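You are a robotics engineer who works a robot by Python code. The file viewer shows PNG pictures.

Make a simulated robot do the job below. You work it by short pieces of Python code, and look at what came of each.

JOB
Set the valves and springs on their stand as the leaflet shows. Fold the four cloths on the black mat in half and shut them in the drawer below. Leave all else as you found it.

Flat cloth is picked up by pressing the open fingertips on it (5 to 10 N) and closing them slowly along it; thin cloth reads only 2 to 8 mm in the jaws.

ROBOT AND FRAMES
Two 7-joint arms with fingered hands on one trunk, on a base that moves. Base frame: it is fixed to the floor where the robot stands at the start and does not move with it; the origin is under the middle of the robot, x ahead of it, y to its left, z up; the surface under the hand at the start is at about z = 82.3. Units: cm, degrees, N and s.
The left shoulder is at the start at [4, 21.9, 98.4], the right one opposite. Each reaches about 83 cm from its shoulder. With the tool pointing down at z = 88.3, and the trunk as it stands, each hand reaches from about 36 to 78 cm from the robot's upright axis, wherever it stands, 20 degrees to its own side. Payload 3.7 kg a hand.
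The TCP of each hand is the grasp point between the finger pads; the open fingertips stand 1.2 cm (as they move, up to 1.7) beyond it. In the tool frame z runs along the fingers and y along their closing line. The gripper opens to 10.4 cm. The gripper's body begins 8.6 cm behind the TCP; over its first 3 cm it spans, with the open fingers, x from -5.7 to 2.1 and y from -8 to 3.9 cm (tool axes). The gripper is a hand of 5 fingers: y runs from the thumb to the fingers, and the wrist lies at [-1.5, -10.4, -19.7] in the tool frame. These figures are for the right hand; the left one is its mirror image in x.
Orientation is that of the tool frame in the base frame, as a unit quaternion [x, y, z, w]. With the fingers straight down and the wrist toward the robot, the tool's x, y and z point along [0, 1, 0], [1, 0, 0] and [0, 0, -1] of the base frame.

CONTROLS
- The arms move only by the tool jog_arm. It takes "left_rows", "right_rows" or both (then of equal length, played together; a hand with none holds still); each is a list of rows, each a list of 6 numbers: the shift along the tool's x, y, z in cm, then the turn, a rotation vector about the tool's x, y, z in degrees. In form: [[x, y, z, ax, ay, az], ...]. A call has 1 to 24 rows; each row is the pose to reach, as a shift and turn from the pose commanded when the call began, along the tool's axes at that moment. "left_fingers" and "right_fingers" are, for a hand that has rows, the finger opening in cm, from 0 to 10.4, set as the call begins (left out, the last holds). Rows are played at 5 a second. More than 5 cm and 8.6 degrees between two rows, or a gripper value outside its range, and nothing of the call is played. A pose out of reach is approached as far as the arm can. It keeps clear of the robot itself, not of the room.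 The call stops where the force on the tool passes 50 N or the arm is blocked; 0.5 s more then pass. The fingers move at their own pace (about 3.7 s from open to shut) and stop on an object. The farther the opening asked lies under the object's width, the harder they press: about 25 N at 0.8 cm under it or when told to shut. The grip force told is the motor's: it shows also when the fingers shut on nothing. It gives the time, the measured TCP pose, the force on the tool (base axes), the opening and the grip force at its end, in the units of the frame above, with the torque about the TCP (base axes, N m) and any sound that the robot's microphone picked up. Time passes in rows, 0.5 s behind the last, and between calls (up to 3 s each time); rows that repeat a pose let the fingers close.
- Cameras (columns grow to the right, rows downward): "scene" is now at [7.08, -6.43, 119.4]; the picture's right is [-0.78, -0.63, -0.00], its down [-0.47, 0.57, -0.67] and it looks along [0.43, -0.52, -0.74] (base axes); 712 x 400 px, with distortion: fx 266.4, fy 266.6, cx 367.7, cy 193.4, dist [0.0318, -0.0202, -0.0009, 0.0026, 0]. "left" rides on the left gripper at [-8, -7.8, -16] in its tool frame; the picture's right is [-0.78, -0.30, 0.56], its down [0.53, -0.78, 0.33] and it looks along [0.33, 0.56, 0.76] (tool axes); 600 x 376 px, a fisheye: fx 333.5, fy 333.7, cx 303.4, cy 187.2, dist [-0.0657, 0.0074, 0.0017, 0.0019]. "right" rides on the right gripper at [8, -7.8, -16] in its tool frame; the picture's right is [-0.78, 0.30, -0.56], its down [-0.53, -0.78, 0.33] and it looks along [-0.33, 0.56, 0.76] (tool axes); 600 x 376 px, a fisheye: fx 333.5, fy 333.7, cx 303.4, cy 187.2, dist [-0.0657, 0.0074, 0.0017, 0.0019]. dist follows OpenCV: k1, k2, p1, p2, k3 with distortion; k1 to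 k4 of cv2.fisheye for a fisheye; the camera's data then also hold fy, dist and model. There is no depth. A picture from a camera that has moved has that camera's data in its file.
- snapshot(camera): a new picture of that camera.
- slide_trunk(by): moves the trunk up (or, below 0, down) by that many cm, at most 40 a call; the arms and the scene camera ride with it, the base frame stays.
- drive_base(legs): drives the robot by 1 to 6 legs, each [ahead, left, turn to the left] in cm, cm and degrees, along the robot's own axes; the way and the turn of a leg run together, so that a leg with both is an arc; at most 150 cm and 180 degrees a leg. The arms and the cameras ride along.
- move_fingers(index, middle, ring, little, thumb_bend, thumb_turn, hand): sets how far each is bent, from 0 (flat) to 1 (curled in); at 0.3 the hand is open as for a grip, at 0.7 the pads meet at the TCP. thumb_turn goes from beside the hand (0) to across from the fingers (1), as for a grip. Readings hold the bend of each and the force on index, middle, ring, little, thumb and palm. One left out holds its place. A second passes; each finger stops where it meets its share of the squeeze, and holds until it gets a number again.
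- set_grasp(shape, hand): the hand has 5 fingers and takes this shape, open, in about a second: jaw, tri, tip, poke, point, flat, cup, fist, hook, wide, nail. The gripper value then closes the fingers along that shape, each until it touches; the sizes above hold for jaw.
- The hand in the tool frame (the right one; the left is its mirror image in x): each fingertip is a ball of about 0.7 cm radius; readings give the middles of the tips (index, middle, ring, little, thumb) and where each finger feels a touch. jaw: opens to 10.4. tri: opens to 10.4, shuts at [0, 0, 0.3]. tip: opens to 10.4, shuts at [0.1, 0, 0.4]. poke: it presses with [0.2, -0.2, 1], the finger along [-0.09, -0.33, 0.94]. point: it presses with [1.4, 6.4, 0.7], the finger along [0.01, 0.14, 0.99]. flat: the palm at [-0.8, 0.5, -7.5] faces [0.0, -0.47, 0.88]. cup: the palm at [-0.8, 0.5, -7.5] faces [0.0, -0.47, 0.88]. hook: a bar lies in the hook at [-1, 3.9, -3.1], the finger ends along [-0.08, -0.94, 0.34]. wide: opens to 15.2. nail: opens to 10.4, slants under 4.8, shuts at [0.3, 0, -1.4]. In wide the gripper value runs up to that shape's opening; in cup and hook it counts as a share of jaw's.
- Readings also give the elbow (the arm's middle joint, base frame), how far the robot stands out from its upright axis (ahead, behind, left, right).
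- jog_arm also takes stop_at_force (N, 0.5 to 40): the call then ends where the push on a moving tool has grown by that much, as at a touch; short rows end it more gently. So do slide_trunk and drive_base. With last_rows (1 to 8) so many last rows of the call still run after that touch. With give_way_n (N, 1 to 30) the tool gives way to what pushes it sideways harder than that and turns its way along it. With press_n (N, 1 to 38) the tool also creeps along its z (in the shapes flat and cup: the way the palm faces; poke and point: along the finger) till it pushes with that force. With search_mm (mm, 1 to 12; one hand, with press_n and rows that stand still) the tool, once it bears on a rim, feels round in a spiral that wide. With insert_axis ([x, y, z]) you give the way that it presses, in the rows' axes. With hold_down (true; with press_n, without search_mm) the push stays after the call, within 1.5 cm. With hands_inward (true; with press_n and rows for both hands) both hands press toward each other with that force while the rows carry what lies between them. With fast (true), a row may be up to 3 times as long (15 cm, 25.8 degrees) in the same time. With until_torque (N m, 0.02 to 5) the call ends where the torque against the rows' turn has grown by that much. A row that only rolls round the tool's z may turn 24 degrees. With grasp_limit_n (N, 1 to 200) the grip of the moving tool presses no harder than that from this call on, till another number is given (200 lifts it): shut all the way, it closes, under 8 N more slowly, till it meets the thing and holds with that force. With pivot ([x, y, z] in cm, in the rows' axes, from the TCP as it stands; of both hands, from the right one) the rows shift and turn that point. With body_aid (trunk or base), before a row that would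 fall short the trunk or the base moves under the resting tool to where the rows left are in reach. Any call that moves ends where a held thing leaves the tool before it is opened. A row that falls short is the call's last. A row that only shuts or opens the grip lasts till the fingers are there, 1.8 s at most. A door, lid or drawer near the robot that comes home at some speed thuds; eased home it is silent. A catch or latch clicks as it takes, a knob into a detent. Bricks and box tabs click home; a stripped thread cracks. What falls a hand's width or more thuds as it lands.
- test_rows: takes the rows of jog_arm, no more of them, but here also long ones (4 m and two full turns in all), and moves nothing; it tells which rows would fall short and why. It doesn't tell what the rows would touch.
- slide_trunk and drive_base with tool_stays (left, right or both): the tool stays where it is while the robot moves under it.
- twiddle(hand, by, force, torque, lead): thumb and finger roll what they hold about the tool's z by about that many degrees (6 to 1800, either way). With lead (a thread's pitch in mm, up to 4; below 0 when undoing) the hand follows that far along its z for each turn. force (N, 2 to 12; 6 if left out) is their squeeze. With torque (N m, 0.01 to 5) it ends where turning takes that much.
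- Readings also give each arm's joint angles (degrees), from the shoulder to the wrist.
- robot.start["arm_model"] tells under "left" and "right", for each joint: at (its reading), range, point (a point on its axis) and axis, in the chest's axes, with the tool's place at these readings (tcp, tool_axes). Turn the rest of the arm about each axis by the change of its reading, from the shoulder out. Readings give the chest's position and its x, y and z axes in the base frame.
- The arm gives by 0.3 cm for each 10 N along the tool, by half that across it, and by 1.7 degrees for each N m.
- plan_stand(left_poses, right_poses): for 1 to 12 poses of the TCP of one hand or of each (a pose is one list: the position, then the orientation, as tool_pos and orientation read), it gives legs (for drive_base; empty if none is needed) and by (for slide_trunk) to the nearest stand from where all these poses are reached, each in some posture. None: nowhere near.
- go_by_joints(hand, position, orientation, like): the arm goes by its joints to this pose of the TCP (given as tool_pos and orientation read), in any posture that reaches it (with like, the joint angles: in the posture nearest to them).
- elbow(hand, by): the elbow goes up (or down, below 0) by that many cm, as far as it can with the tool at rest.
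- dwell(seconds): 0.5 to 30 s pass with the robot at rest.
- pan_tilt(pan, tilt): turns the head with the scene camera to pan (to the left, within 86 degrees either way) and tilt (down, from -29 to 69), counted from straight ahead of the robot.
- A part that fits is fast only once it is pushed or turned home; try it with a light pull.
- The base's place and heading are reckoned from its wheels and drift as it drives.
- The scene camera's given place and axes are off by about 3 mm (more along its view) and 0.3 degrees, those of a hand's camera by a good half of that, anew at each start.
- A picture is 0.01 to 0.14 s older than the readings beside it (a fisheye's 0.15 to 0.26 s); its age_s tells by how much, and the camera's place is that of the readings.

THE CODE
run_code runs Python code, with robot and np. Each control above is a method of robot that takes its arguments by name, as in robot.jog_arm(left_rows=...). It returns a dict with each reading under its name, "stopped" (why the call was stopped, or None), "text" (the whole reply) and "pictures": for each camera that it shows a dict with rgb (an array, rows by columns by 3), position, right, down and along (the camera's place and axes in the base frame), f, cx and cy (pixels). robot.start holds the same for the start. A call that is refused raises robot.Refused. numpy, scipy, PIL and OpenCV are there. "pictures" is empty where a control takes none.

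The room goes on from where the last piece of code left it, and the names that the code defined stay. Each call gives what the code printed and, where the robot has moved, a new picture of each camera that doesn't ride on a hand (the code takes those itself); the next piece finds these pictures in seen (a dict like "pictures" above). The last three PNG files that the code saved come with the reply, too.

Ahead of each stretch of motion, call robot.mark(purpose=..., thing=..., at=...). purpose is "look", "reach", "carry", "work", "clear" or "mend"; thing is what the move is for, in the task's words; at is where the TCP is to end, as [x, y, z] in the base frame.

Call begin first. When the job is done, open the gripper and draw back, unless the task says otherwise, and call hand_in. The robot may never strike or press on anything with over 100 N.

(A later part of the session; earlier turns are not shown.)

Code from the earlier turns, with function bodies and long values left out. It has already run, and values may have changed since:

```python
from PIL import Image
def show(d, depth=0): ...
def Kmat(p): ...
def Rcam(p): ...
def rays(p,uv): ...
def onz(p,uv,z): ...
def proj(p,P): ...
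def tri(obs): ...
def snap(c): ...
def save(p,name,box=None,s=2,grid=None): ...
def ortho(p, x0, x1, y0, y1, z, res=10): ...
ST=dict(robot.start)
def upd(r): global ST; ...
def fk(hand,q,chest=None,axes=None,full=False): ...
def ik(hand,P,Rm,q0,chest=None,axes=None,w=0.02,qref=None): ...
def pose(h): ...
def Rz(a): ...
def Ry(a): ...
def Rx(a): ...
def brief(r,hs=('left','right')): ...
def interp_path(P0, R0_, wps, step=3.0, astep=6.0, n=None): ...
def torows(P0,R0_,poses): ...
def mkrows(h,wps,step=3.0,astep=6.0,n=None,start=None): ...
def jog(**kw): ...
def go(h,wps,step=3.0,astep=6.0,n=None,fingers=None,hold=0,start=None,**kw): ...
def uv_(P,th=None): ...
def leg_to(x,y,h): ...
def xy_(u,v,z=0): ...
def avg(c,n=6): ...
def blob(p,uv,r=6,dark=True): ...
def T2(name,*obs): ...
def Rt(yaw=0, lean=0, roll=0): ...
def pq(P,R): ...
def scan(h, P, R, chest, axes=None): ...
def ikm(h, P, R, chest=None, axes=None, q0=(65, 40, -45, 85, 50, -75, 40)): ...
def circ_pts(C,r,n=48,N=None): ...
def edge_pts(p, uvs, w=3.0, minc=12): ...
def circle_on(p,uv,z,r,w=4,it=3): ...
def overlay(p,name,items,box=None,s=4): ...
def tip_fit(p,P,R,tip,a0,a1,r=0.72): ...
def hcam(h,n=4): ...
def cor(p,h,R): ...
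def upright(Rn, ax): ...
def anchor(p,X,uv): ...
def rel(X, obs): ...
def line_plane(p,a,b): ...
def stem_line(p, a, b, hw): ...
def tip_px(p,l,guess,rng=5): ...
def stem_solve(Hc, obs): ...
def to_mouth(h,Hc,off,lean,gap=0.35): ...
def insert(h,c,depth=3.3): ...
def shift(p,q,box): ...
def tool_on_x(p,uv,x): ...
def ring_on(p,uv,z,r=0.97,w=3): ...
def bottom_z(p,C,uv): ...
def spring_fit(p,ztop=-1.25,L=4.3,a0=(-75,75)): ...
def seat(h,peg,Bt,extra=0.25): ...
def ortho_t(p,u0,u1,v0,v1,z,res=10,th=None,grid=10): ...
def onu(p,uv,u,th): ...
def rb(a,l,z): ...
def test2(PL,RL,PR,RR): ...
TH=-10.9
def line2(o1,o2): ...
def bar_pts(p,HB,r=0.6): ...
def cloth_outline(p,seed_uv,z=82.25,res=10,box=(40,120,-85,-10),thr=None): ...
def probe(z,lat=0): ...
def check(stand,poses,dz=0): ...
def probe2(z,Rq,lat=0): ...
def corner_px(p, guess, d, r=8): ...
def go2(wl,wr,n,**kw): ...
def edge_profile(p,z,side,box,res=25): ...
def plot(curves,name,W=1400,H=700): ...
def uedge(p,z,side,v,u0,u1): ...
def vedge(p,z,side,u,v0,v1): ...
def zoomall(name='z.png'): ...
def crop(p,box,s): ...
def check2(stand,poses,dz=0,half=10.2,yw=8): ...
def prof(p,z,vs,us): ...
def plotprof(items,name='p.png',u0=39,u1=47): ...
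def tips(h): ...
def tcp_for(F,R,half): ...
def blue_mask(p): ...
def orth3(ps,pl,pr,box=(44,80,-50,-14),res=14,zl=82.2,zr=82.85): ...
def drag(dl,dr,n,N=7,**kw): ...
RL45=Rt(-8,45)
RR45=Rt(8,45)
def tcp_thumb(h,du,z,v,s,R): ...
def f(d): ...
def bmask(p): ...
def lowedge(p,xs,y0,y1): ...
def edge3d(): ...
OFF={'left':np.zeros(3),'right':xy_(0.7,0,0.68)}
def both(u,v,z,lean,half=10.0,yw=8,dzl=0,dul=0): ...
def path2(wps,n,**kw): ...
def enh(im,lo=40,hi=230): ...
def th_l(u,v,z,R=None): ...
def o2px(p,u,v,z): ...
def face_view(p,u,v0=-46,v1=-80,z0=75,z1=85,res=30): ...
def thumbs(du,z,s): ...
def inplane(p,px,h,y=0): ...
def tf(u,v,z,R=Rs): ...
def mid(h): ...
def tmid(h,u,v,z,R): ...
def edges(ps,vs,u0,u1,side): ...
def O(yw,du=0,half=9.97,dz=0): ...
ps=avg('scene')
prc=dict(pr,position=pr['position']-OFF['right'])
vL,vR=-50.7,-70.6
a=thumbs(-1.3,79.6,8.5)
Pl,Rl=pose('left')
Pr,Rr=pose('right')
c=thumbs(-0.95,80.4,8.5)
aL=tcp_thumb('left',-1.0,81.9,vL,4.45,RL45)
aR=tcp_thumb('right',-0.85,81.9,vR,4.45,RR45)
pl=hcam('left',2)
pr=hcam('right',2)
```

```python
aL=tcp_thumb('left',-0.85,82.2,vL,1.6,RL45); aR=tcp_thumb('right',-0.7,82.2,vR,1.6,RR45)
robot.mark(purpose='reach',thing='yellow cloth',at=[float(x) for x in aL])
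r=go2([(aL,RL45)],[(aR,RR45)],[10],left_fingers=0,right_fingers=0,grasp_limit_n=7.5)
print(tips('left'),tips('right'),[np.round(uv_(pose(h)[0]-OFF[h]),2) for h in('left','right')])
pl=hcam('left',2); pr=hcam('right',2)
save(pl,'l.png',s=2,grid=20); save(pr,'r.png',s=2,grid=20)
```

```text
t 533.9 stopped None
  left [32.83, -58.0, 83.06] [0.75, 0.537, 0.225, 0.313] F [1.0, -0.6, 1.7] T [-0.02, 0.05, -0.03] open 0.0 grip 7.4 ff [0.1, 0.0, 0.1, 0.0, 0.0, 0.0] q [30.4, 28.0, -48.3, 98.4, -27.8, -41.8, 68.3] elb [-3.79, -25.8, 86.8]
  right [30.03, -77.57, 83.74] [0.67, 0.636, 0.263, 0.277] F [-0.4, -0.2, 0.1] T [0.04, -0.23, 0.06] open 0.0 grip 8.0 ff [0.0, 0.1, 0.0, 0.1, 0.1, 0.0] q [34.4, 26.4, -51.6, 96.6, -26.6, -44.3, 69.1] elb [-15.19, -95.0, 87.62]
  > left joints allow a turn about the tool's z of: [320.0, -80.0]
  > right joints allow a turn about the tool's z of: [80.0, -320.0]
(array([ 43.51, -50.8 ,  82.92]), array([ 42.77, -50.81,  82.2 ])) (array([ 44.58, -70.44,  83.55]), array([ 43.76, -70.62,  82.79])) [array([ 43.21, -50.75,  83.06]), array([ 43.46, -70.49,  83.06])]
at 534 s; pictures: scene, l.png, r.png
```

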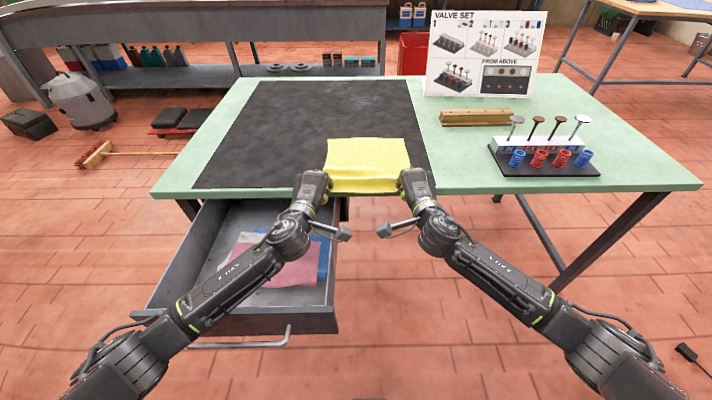

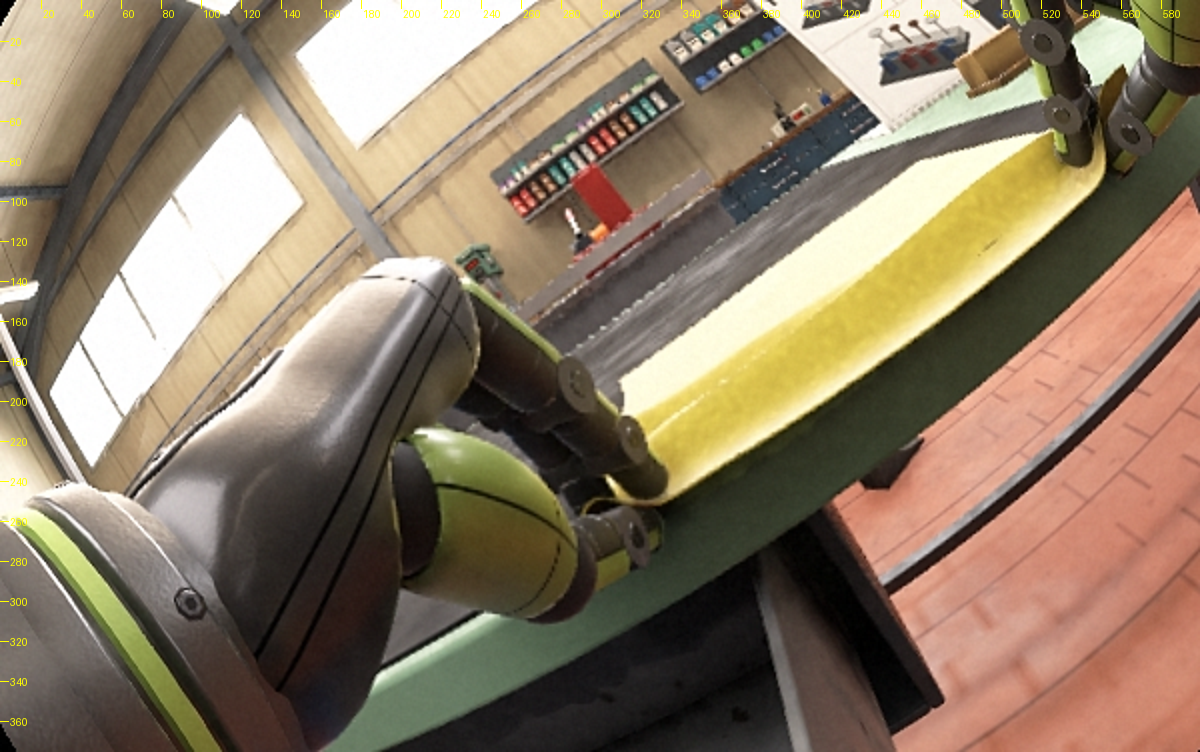

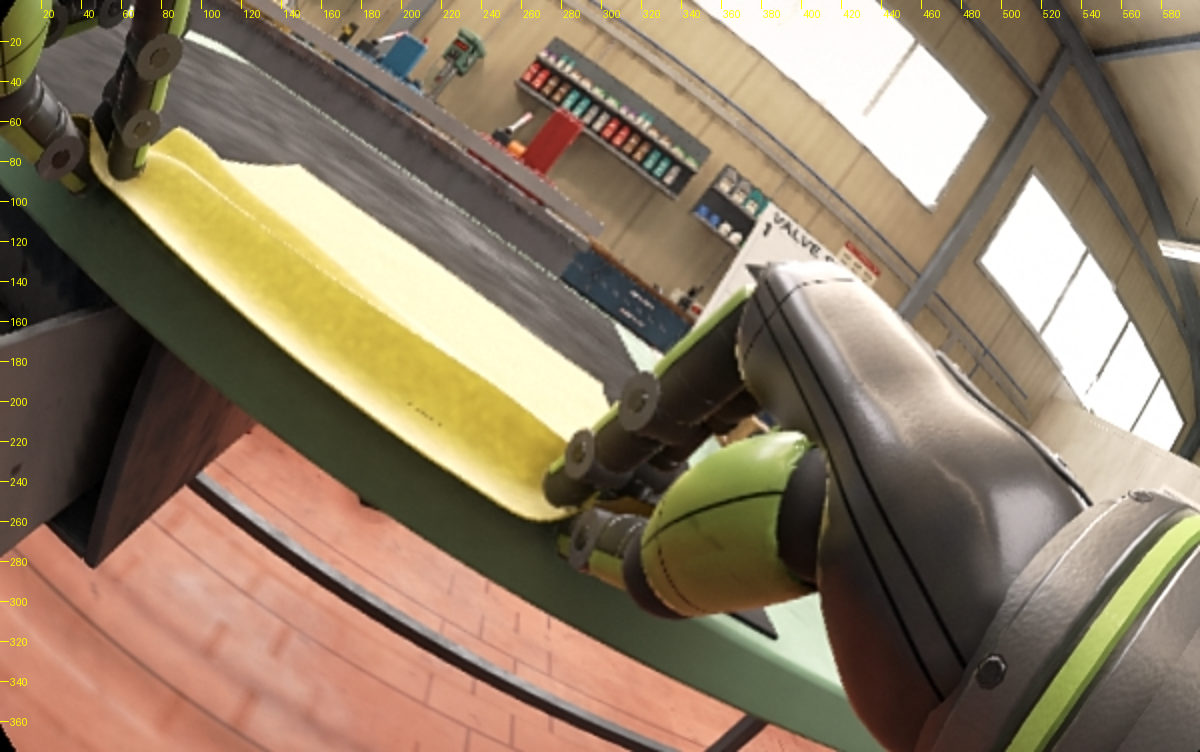

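```python
vc=-60.65; o=dict(half=9.85)
robot.mark(purpose='carry',thing='yellow cloth',at=[float(x) for x in xy_(37,vc+9.85,108)])
r=jog(**path2([(43.3,vc,88.5,40,o),(42.3,vc,98,26,o),(39.8,vc,105.5,15,o),(37,vc,108,8,o)],[4,5,4,3]))
pl=hcam('left',2); save(pl,'l.png',s=1.5)
```

```text
t 537.6 stopped None
  left [26.75, -56.93, 107.97] [0.813, 0.578, 0.042, 0.054] F [0.4, -0.9, 0.2] T [-0.05, 0.1, -0.04] open 0.0 grip 7.4 ff [0.0, 0.1, 0.1, 0.0, 0.0, 0.1] q [78.0, 23.3, -42.4, 100.2, 44.5, -104.2, 40.8] elb [9.11, -30.6, 106.2]
  right [23.56, -76.44, 108.69] [0.72, 0.69, 0.052, 0.052] F [0.0, 1.1, -0.6] T [0.07, -0.08, 0.0] open 0.0 grip 7.2 ff [0.1, 0.0, 0.1, 0.0, 0.0, 0.0] q [79.6, 21.3, -43.6, 98.0, 43.9, -103.5, 41.7] elb [-2.6, -94.9, 107.0]
  > left joints allow a turn about the tool's z of: [120.0, -130.0]
  > right joints allow a turn about the tool's z of: [120.0, -120.0]
at 538 s; pictures: scene, l.png
```

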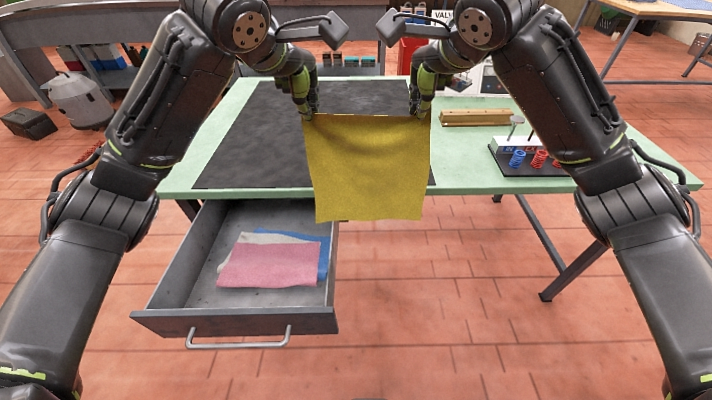

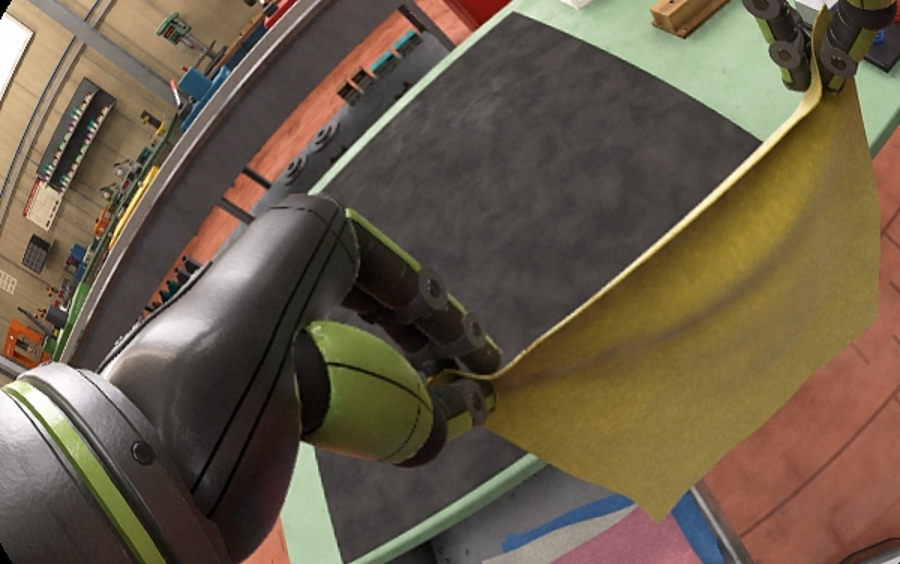

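```python
tgt=xy_(-19.0,-35.5)
leg=leg_to(tgt[0],tgt[1],TH); print(leg)
robot.mark(purpose='carry',thing='yellow cloth',at=[float(x) for x in xy_(36.7,-24.9,108)])
r=upd(robot.drive_base(legs=[leg])); brief(r)
print(uv_(np.r_[ST['robot x, y, heading'][:2],0]),ST['robot x, y, heading'])
ps=avg('scene'); pl=hcam('left'); pr=hcam('right')
save(pl,'l.png',s=2,grid=20); save(pr,'r.png',s=2,grid=20); save(ps,'s.png',box=(260,60,480,320),s=4,grid=10)
for h in('left','right'): print(uv_(pose(h)[0]-OFF[h]))
```

```text
[-0.31, 25.93, -0.1]
t 540.0 stopped None
  left [31.4, -31.38, 108.0] [0.812, 0.579, 0.041, 0.054] F [0.2, -1.2, 0.0] T [-0.04, 0.07, -0.01] open 0.0 grip 7.6 ff [0.0, 0.0, 0.1, 0.0, 0.0, 0.1] q [78.0, 23.4, -42.4, 100.2, 44.5, -104.2, 40.8] elb [13.7, -5.09, 106.2]
  right [28.32, -50.92, 108.6] [0.719, 0.691, 0.052, 0.052] F [0.1, 1.5, -0.5] T [0.02, -0.07, -0.02] open 0.0 grip 7.3 ff [0.0, 0.0, 0.1, 0.0, 0.1, 0.0] q [79.5, 21.3, -43.6, 98.0, 43.8, -103.4, 41.7] elb [2.08, -69.51, 106.9]
[-18.97 -36.08   0.  ] [-25.45, -31.84, -10.5]
[ 36.77 -24.88 108.  ]
[ 36.74 -44.65 107.92]
at 540 s; pictures: scene, l.png, r.png, s.png
```

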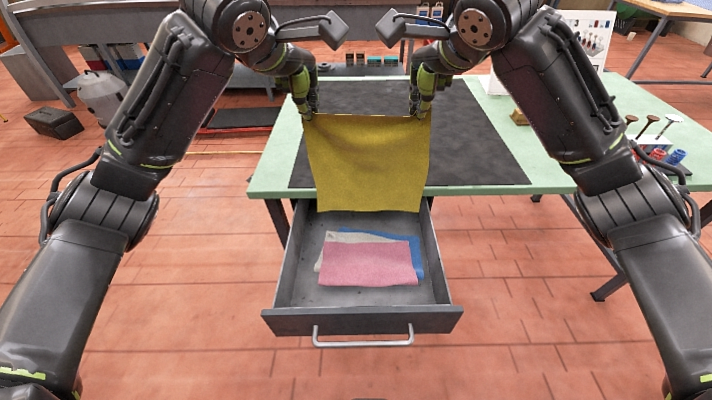

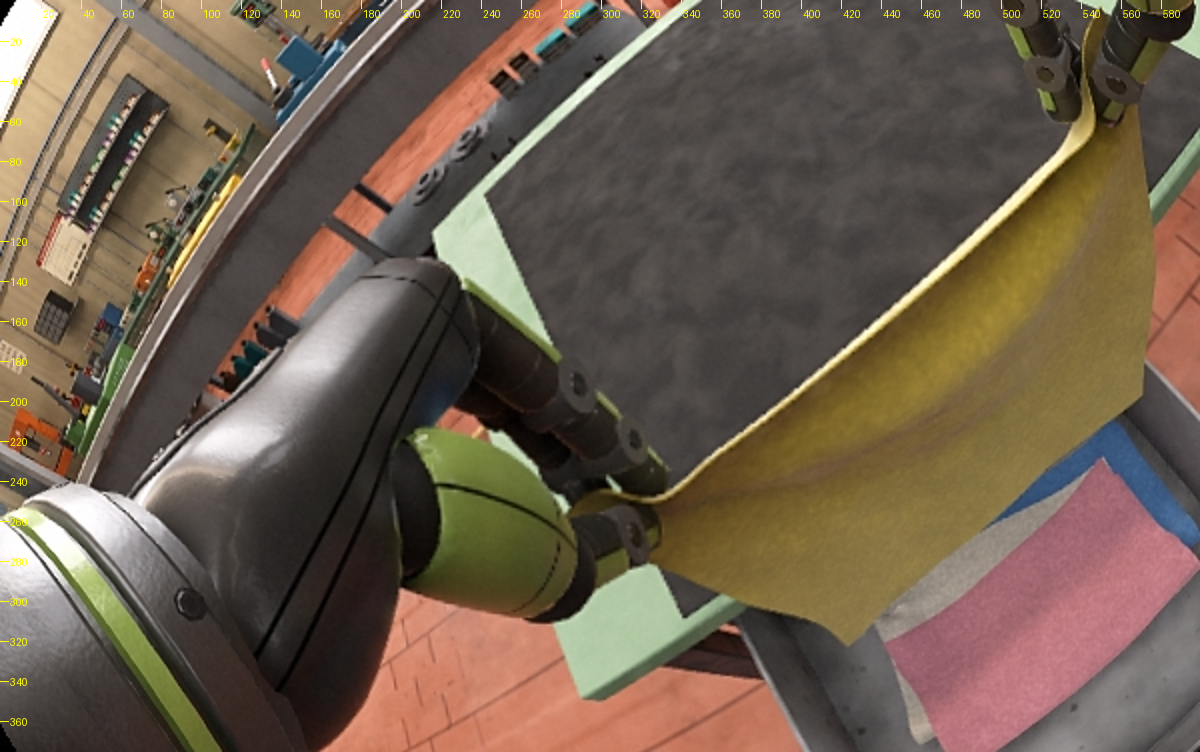

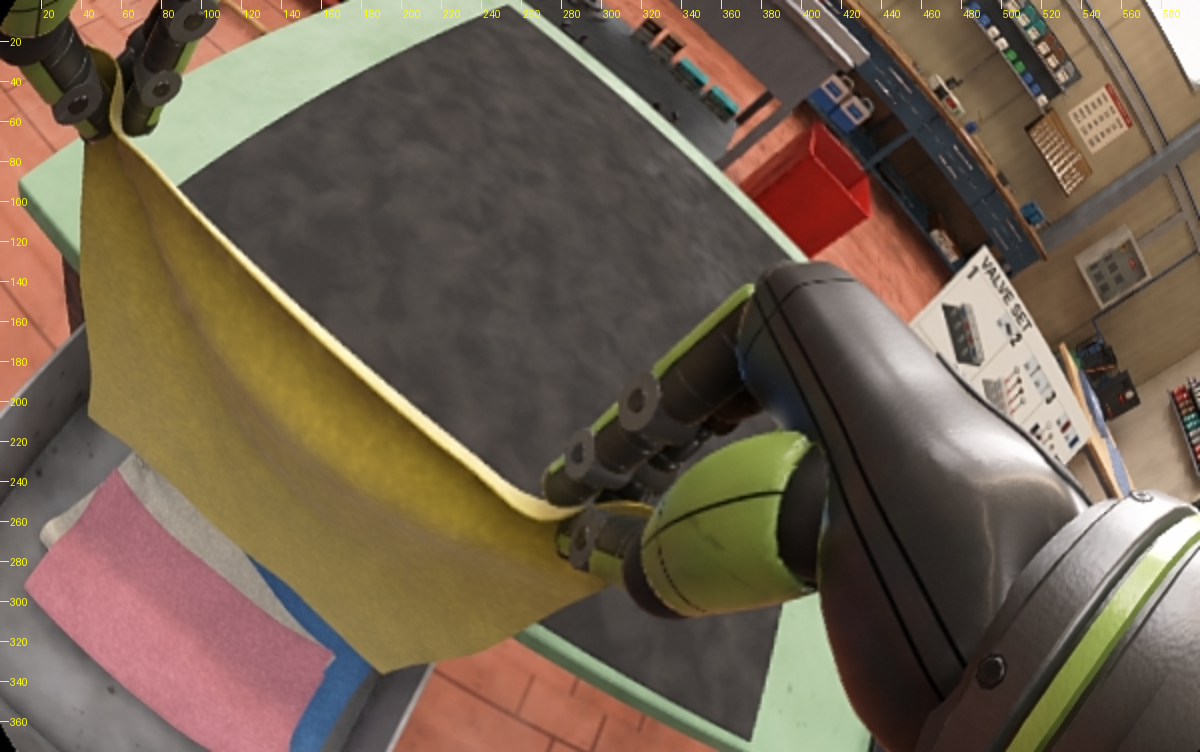

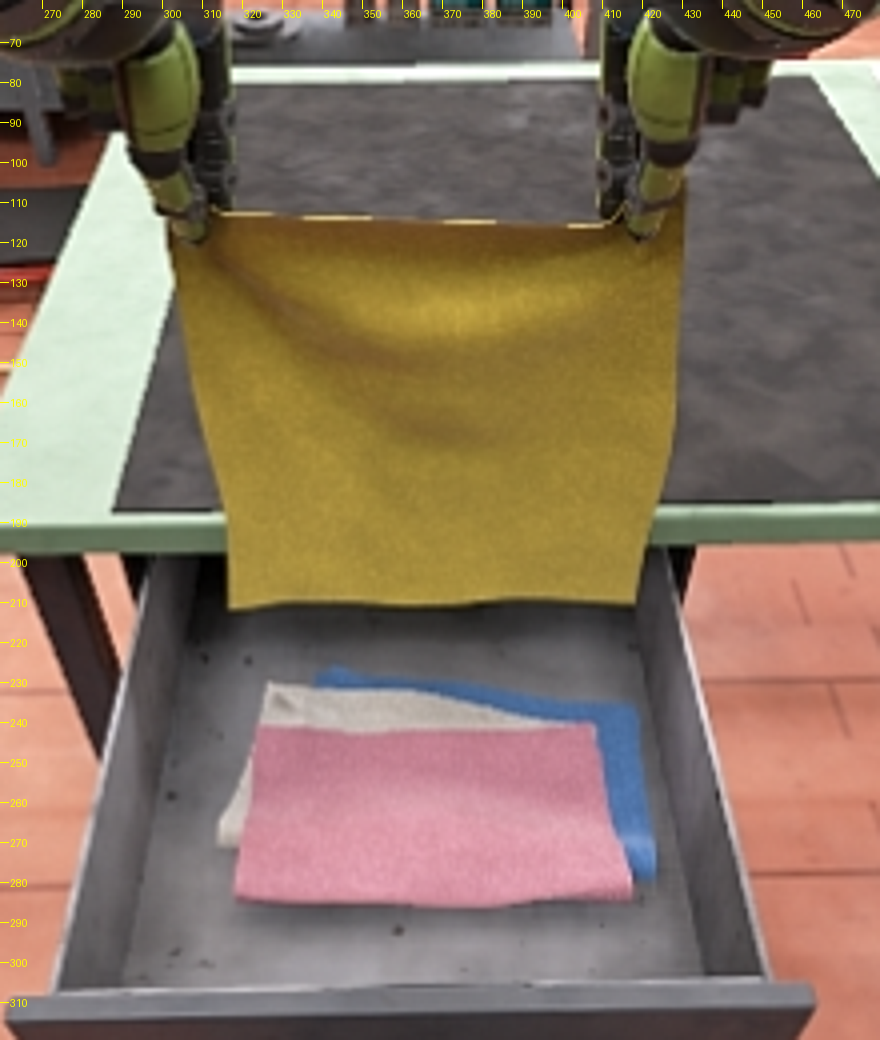

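```python
prc=dict(pr,position=pr['position']-OFF['right'])
for nm,a,b,c in(('LL',(423.5,323),(44,207.5),(317,211.5)),('LR',(571,197),(191,336),(418.5,210.5)),('p fl',(443,322),(59,233),(324,240.5)),('p fr',(551,229),(166,327),(408,241))):
    X,e=tri([(pl,a),(prc,b),(ps,c)]); print(nm,np.round(uv_(X),1),e)
print('scene face low',[round(float(uedge(ps,78.7,'near',v,41.5,45.5)),2) for v in(-12,-14)],[round(float(uedge(ps,78.7,'far',v,41.5,45.5)),2) for v in(-59,-63)],'mat',[round(float(uedge(ps,81.85,'far',v,43.3,46.5)),2) for v in(-17,-55,-62)])
Image.fromarray(ortho_t(ps,12,46,-58,-12,66.8,res=20,grid=5)).save('o.png')
```

```text
LL [ 35.3 -23.1  82.1] [array([-0.1,  1.5]), array([ 0.7, -0.8]), array([ 0.4, -0. ])]
LR [ 34.8 -47.8  83.1] [array([1.1, 0.4]), array([ 1.9, -0.3]), array([-1. ,  0.2])]
p fl [ 37.3 -22.8  66.9] [array([-1.2, -0.1]), array([-0.2,  1.1]), array([ 0.3, -0.1])]
p fr [ 37.1 -47.2  67.1] [array([0.3, 0.9]), array([1.8, 0.4]), array([-0.8, -0.1])]
scene face low [42.09, 43.41] [44.22, 44.52] mat [44.04, 45.04, 45.01]
at 540 s; pictures: o.png
```

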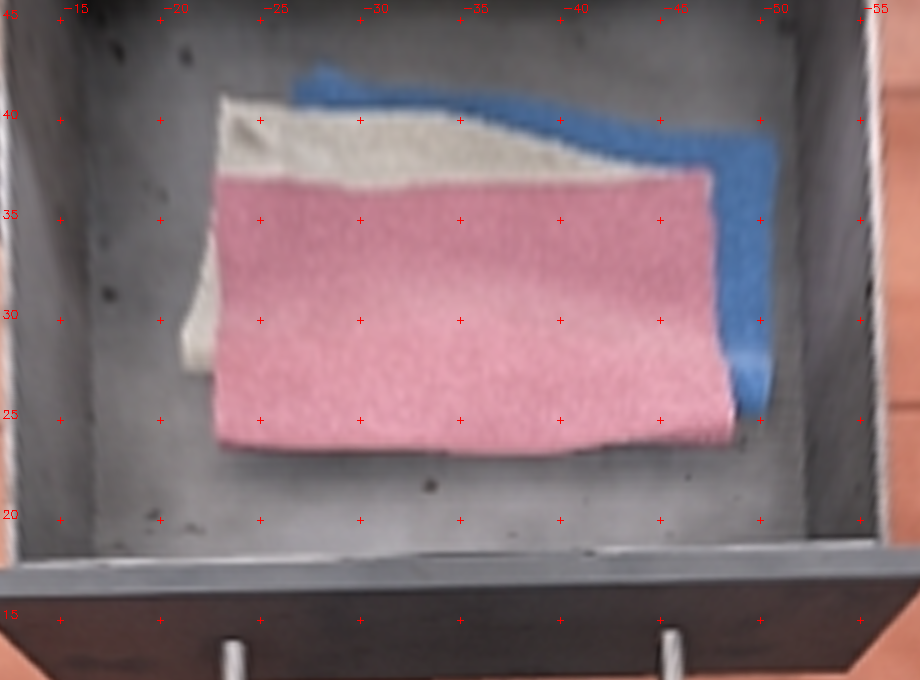

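```python
vc=-34.5; o=dict(half=9.7,dz=-0.5)
robot.mark(purpose='work',thing='yellow cloth',at=[float(x) for x in xy_(20.7,vc+9.7,78.6)])
kw=path2([(38.3,vc,100,5,dict(half=9.7)),(38.7,vc,95.5,3,o),(38.4,vc,92.6,2,o),(34.6,vc,90.8,1,o),(29,vc,88.0,0,o),(24,vc,83.4,0,o),(20.7,vc,78.6,0,dict(half=9.7,yw=9))],[3,3,2,3,4,4,4])
t=robot.test_rows(**kw); print(t['text'][:100])
if t['text'].startswith('every'):
    r=jog(**kw)
    ps=avg('scene'); pl=hcam('left'); pr=hcam('right'); prc=dict(pr,position=pr['position']-OFF['right'])
    save(pl,'l.png',s=2,grid=20); save(pr,'r.png',s=2,grid=20)
    Image.fromarray(np.hstack([ortho_t(p,18,46,-56,-14,z,res=14,grid=5) for p,z in((prc,67.5),(pl,67.5))])).save('o.png')
```

```text
every row is in reach
left fingertips at the last pose, as now bent (base frame): [[15.6, -29.3, 78.
t 545.3 stopped None
  left [15.62, -28.42, 78.56] [0.818, 0.575, 0.001, 0.0] F [0.3, 0.1, 0.2] T [-0.03, 0.07, 0.0] open 0.0 grip 7.8 ff [0.0, 0.0, 0.0, 0.0, 0.0, 0.0] q [35.0, 38.7, -58.1, 130.2, 19.9, -90.0, 58.6] elb [1.59, 4.41, 90.41]
  right [12.57, -47.44, 79.32] [0.719, 0.695, 0.002, 0.001] F [0.2, 0.1, -0.2] T [0.02, 0.01, 0.0] open 0.0 grip 7.5 ff [0.1, 0.0, 0.1, 0.1, 0.1, 0.1] q [38.2, 34.3, -60.3, 128.6, 19.6, -93.2, 60.5] elb [-11.1, -73.39, 90.2]
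  > left joints allow a turn about the tool's z of: [240.0, -30.0]
  > right joints allow a turn about the tool's z of: [30.0, -240.0]
at 545 s; pictures: scene, l.png, r.png, o.png
```

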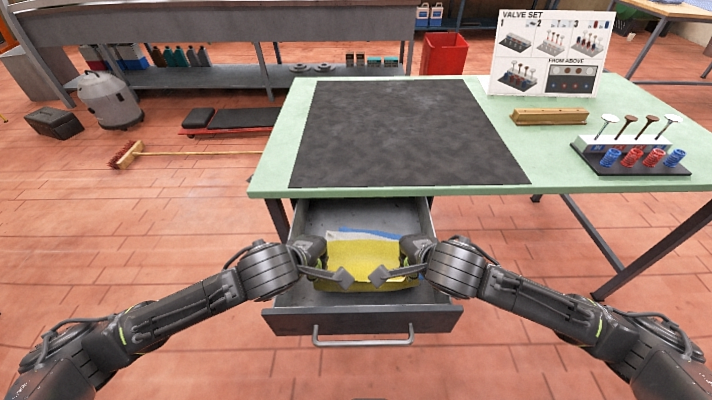

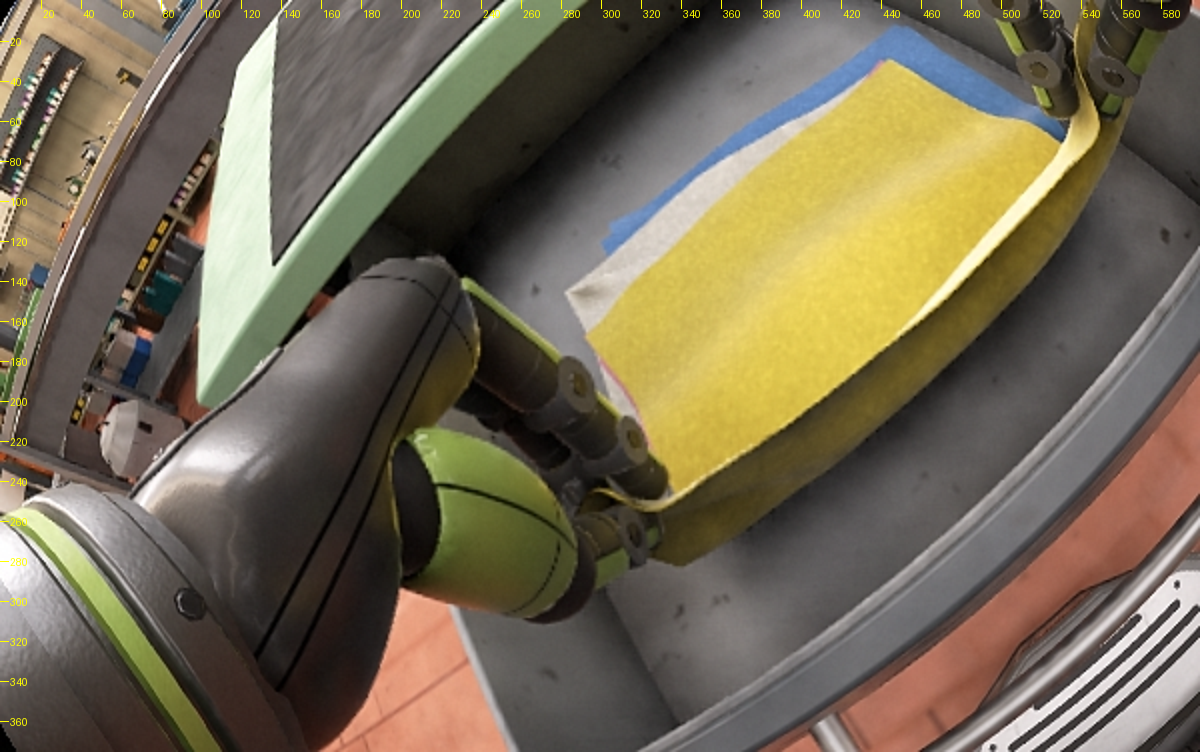

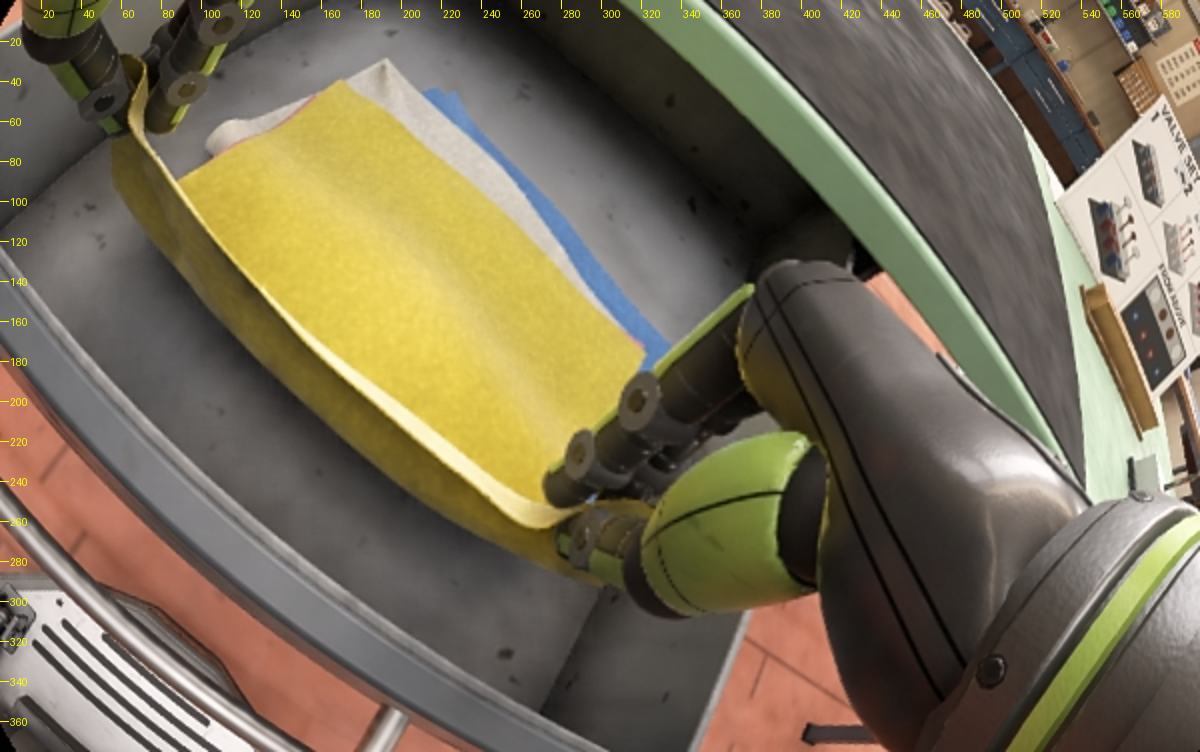

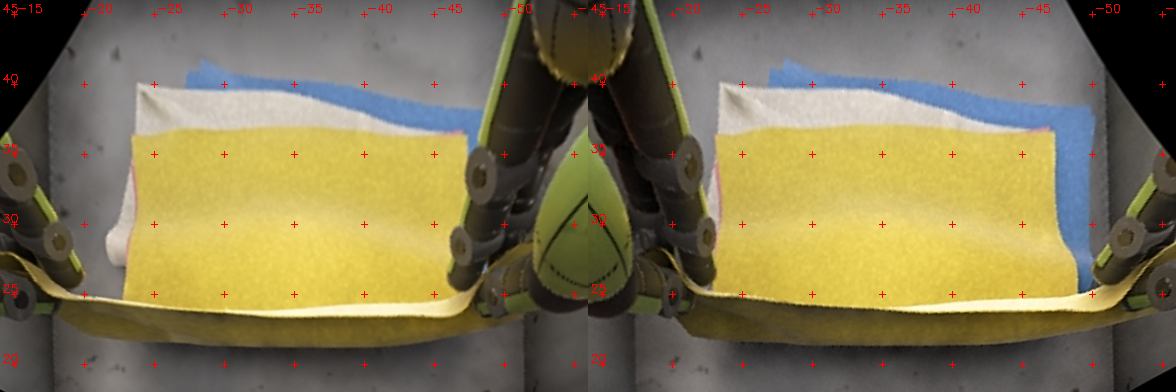

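```python
vc=-35.1
def O(yw,du=0,half=9.72,dz=0): return dict(half=half,yw=yw,du=du,dz=dz)
robot.mark(purpose='work',thing='yellow cloth',at=[float(x) for x in xy_(34.4,vc+9.72,70)])
kw=path2([(21.5,-34.8,77.0,-2,O(10)),(24.2,vc,75.4,-5,O(11)),(27.8,vc,73.6,-8,O(12)),(31.5,vc,71.7,-10,O(13,dz=0.1)),(34.3,vc,70.0,-11,O(13,0,dz=0.3))],[2,3,4,4,4])
t=robot.test_rows(**kw); print(t['text'][:60])
r=jog(**kw)
ps=avg('scene'); pl=hcam('left'); pr=hcam('right')
save(pl,'l.png',s=2,grid=20); save(pr,'r.png',s=2,grid=20)
prc=dict(pr,position=pr['position']-OFF['right'])
Image.fromarray(np.hstack([ortho_t(p,18,46,-56,-14,z,res=14,grid=5) for p,z in((prc,67.6),(pl,67.6))])).save('o.png')
```

```text
every row is in reach
left fingertips at the last pose, as n
t 549.1 stopped None
  left [28.86, -31.47, 69.9] [0.835, 0.542, -0.053, -0.078] F [0.7, -1.1, 0.3] T [0.02, 0.14, -0.01] open 0.0 grip 7.5 ff [0.0, 0.1, 0.1, 0.0, 0.1, 0.0] q [44.9, 24.5, -57.8, 84.4, 34.4, -71.7, 35.2] elb [6.2, -3.5, 90.78]
  right [25.89, -50.67, 70.74] [0.691, 0.716, -0.072, -0.068] F [0.7, 1.2, 0.3] T [-0.02, 0.09, -0.02] open 0.0 grip 7.3 ff [0.0, 0.0, 0.0, 0.0, 0.1, 0.0] q [47.6, 23.0, -59.6, 82.8, 35.3, -72.9, 36.9] elb [-5.0, -68.81, 91.58]
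  > left joints allow a turn about the tool's z of: [90.0, -100.0]
  > right joints allow a turn about the tool's z of: [100.0, -90.0]
at 549 s; pictures: scene, l.png, r.png, o.png
```

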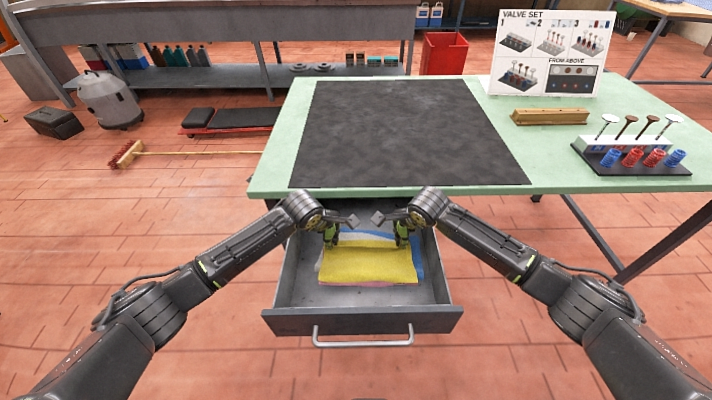

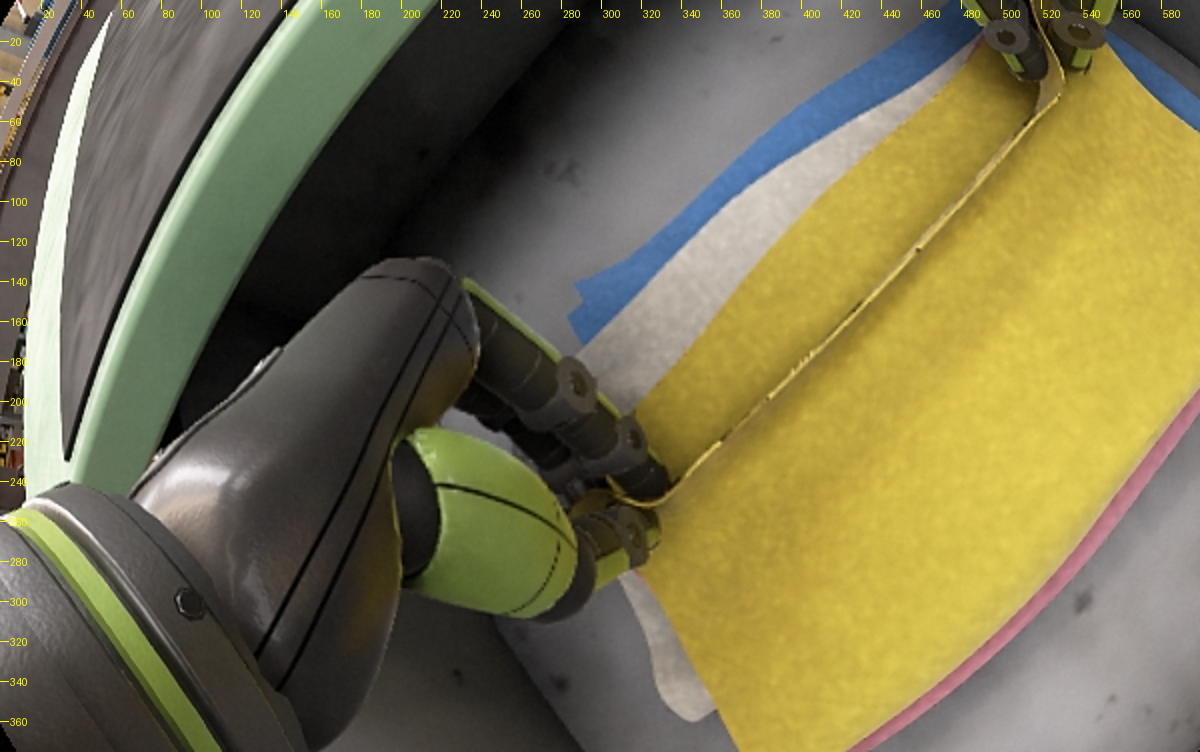

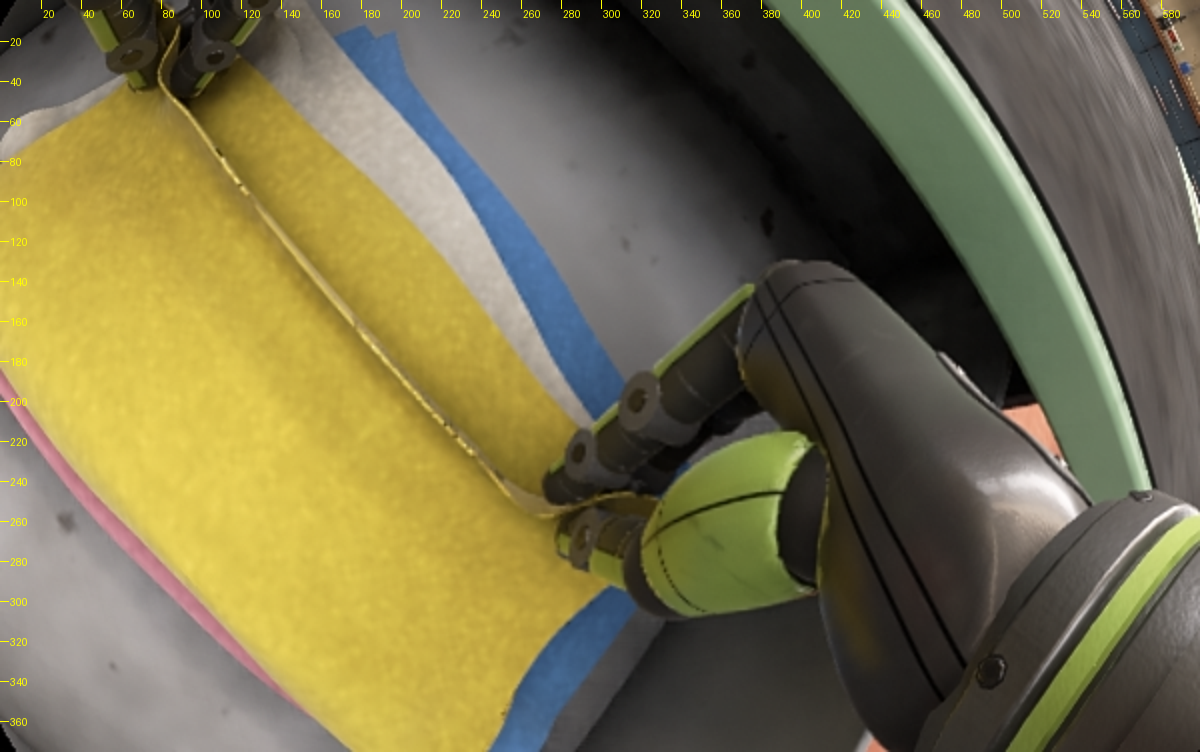

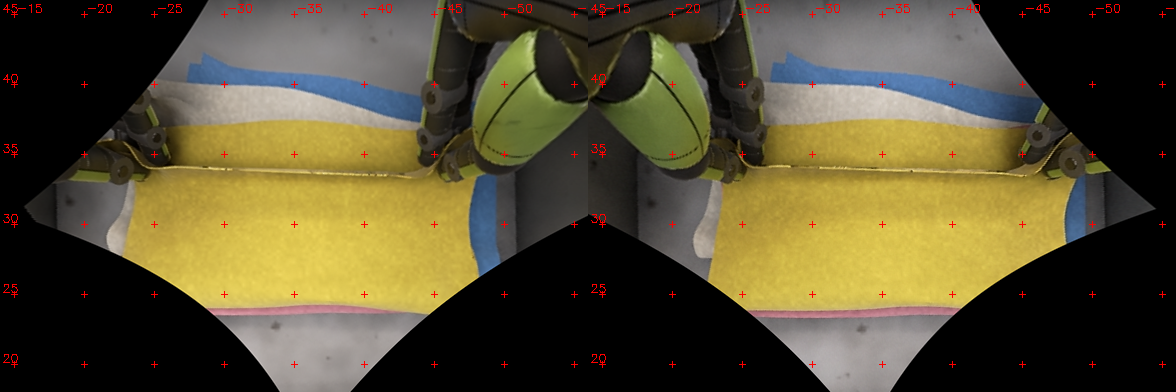

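```python
robot.mark(purpose='work',thing='yellow cloth',at=[float(x) for x in xy_(35.3,vc+9.65,69.8)])
r=jog(**path2([(35.3,vc,69.8,-12,O(13,0.2,half=9.62,dz=0.3))],[3]))
robot.mark(purpose='clear',thing='yellow cloth',at=[float(x) for x in xy_(34.6,vc+10,74.7)])
kw=path2([(35.9,vc,70.0,-9,O(13,0.1,dz=0.3)),(36.4,vc,70.5,-5,O(13,0.0,dz=0.3)),(36.2,vc,71.8,-3,O(12,0,dz=0.2)),(34.6,vc,74.7,0,O(11,0))],[3,4,2,3])
r=jog(left_fingers=4.0,right_fingers=4.0,**kw)
ps=avg('scene'); pl=hcam('left'); pr=hcam('right')
save(pl,'l.png',s=2,grid=20); save(pr,'r.png',s=2,grid=20)
prc=dict(pr,position=pr['position']-OFF['right'])
Image.fromarray(np.hstack([ortho_t(p,18,46,-56,-14,z,res=14,grid=5) for p,z in((prc,67.6),(pl,67.6))])).save('o.png')
```

```text
t 550.2 stopped None
  left [29.76, -31.65, 69.56] [0.834, 0.542, -0.057, -0.088] F [0.4, -0.2, 0.3] T [-0.07, 0.1, -0.01] open 0.0 grip 7.4 ff [0.0, 0.0, 0.1, 0.0, 0.2, 0.1] q [46.3, 22.8, -57.9, 80.4, 35.5, -71.5, 33.4] elb [6.69, -4.51, 91.09]
  right [27.0, -50.81, 70.61] [0.691, 0.716, -0.074, -0.071] F [0.4, 0.7, -0.1] T [0.01, 0.04, 0.0] open 0.0 grip 8.1 ff [0.0, 0.1, 0.0, 0.0, 0.0, 0.0] q [48.8, 21.5, -59.4, 79.0, 36.2, -72.0, 35.1] elb [-4.2, -68.11, 91.9]
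  > left joints allow a turn about the tool's z of: [80.0, -100.0]
  > right joints allow a turn about the tool's z of: [90.0, -80.0]
t 553.1 stopped None
  left [29.18, -31.45, 74.76] [0.828, 0.56, 0.0, 0.001] F [0.3, 0.4, 0.0] T [-0.06, 0.06, -0.03] open 3.99 grip 0.1 ff [0.0, 0.0, 0.0, 0.0, 0.0, 0.0] q [43.4, 29.3, -56.5, 97.5, 26.4, -71.6, 43.5] elb [5.42, -0.8, 91.02]
  right [26.19, -50.63, 75.42] [0.705, 0.709, 0.0, -0.004] F [0.0, 0.0, -0.6] T [0.03, -0.04, -0.01] open 3.99 grip 0.0 ff [0.0, 0.0, 0.0, 0.1, 0.0, 0.0] q [46.1, 27.8, -58.3, 95.9, 27.4, -72.3, 44.8] elb [-6.7, -71.0, 91.67]
  > left joints allow a turn about the tool's z of: [130.0, -80.0]
  > right joints allow a turn about the tool's z of: [130.0, -120.0]
at 553 s; pictures: scene, l.png, r.png, o.png
```

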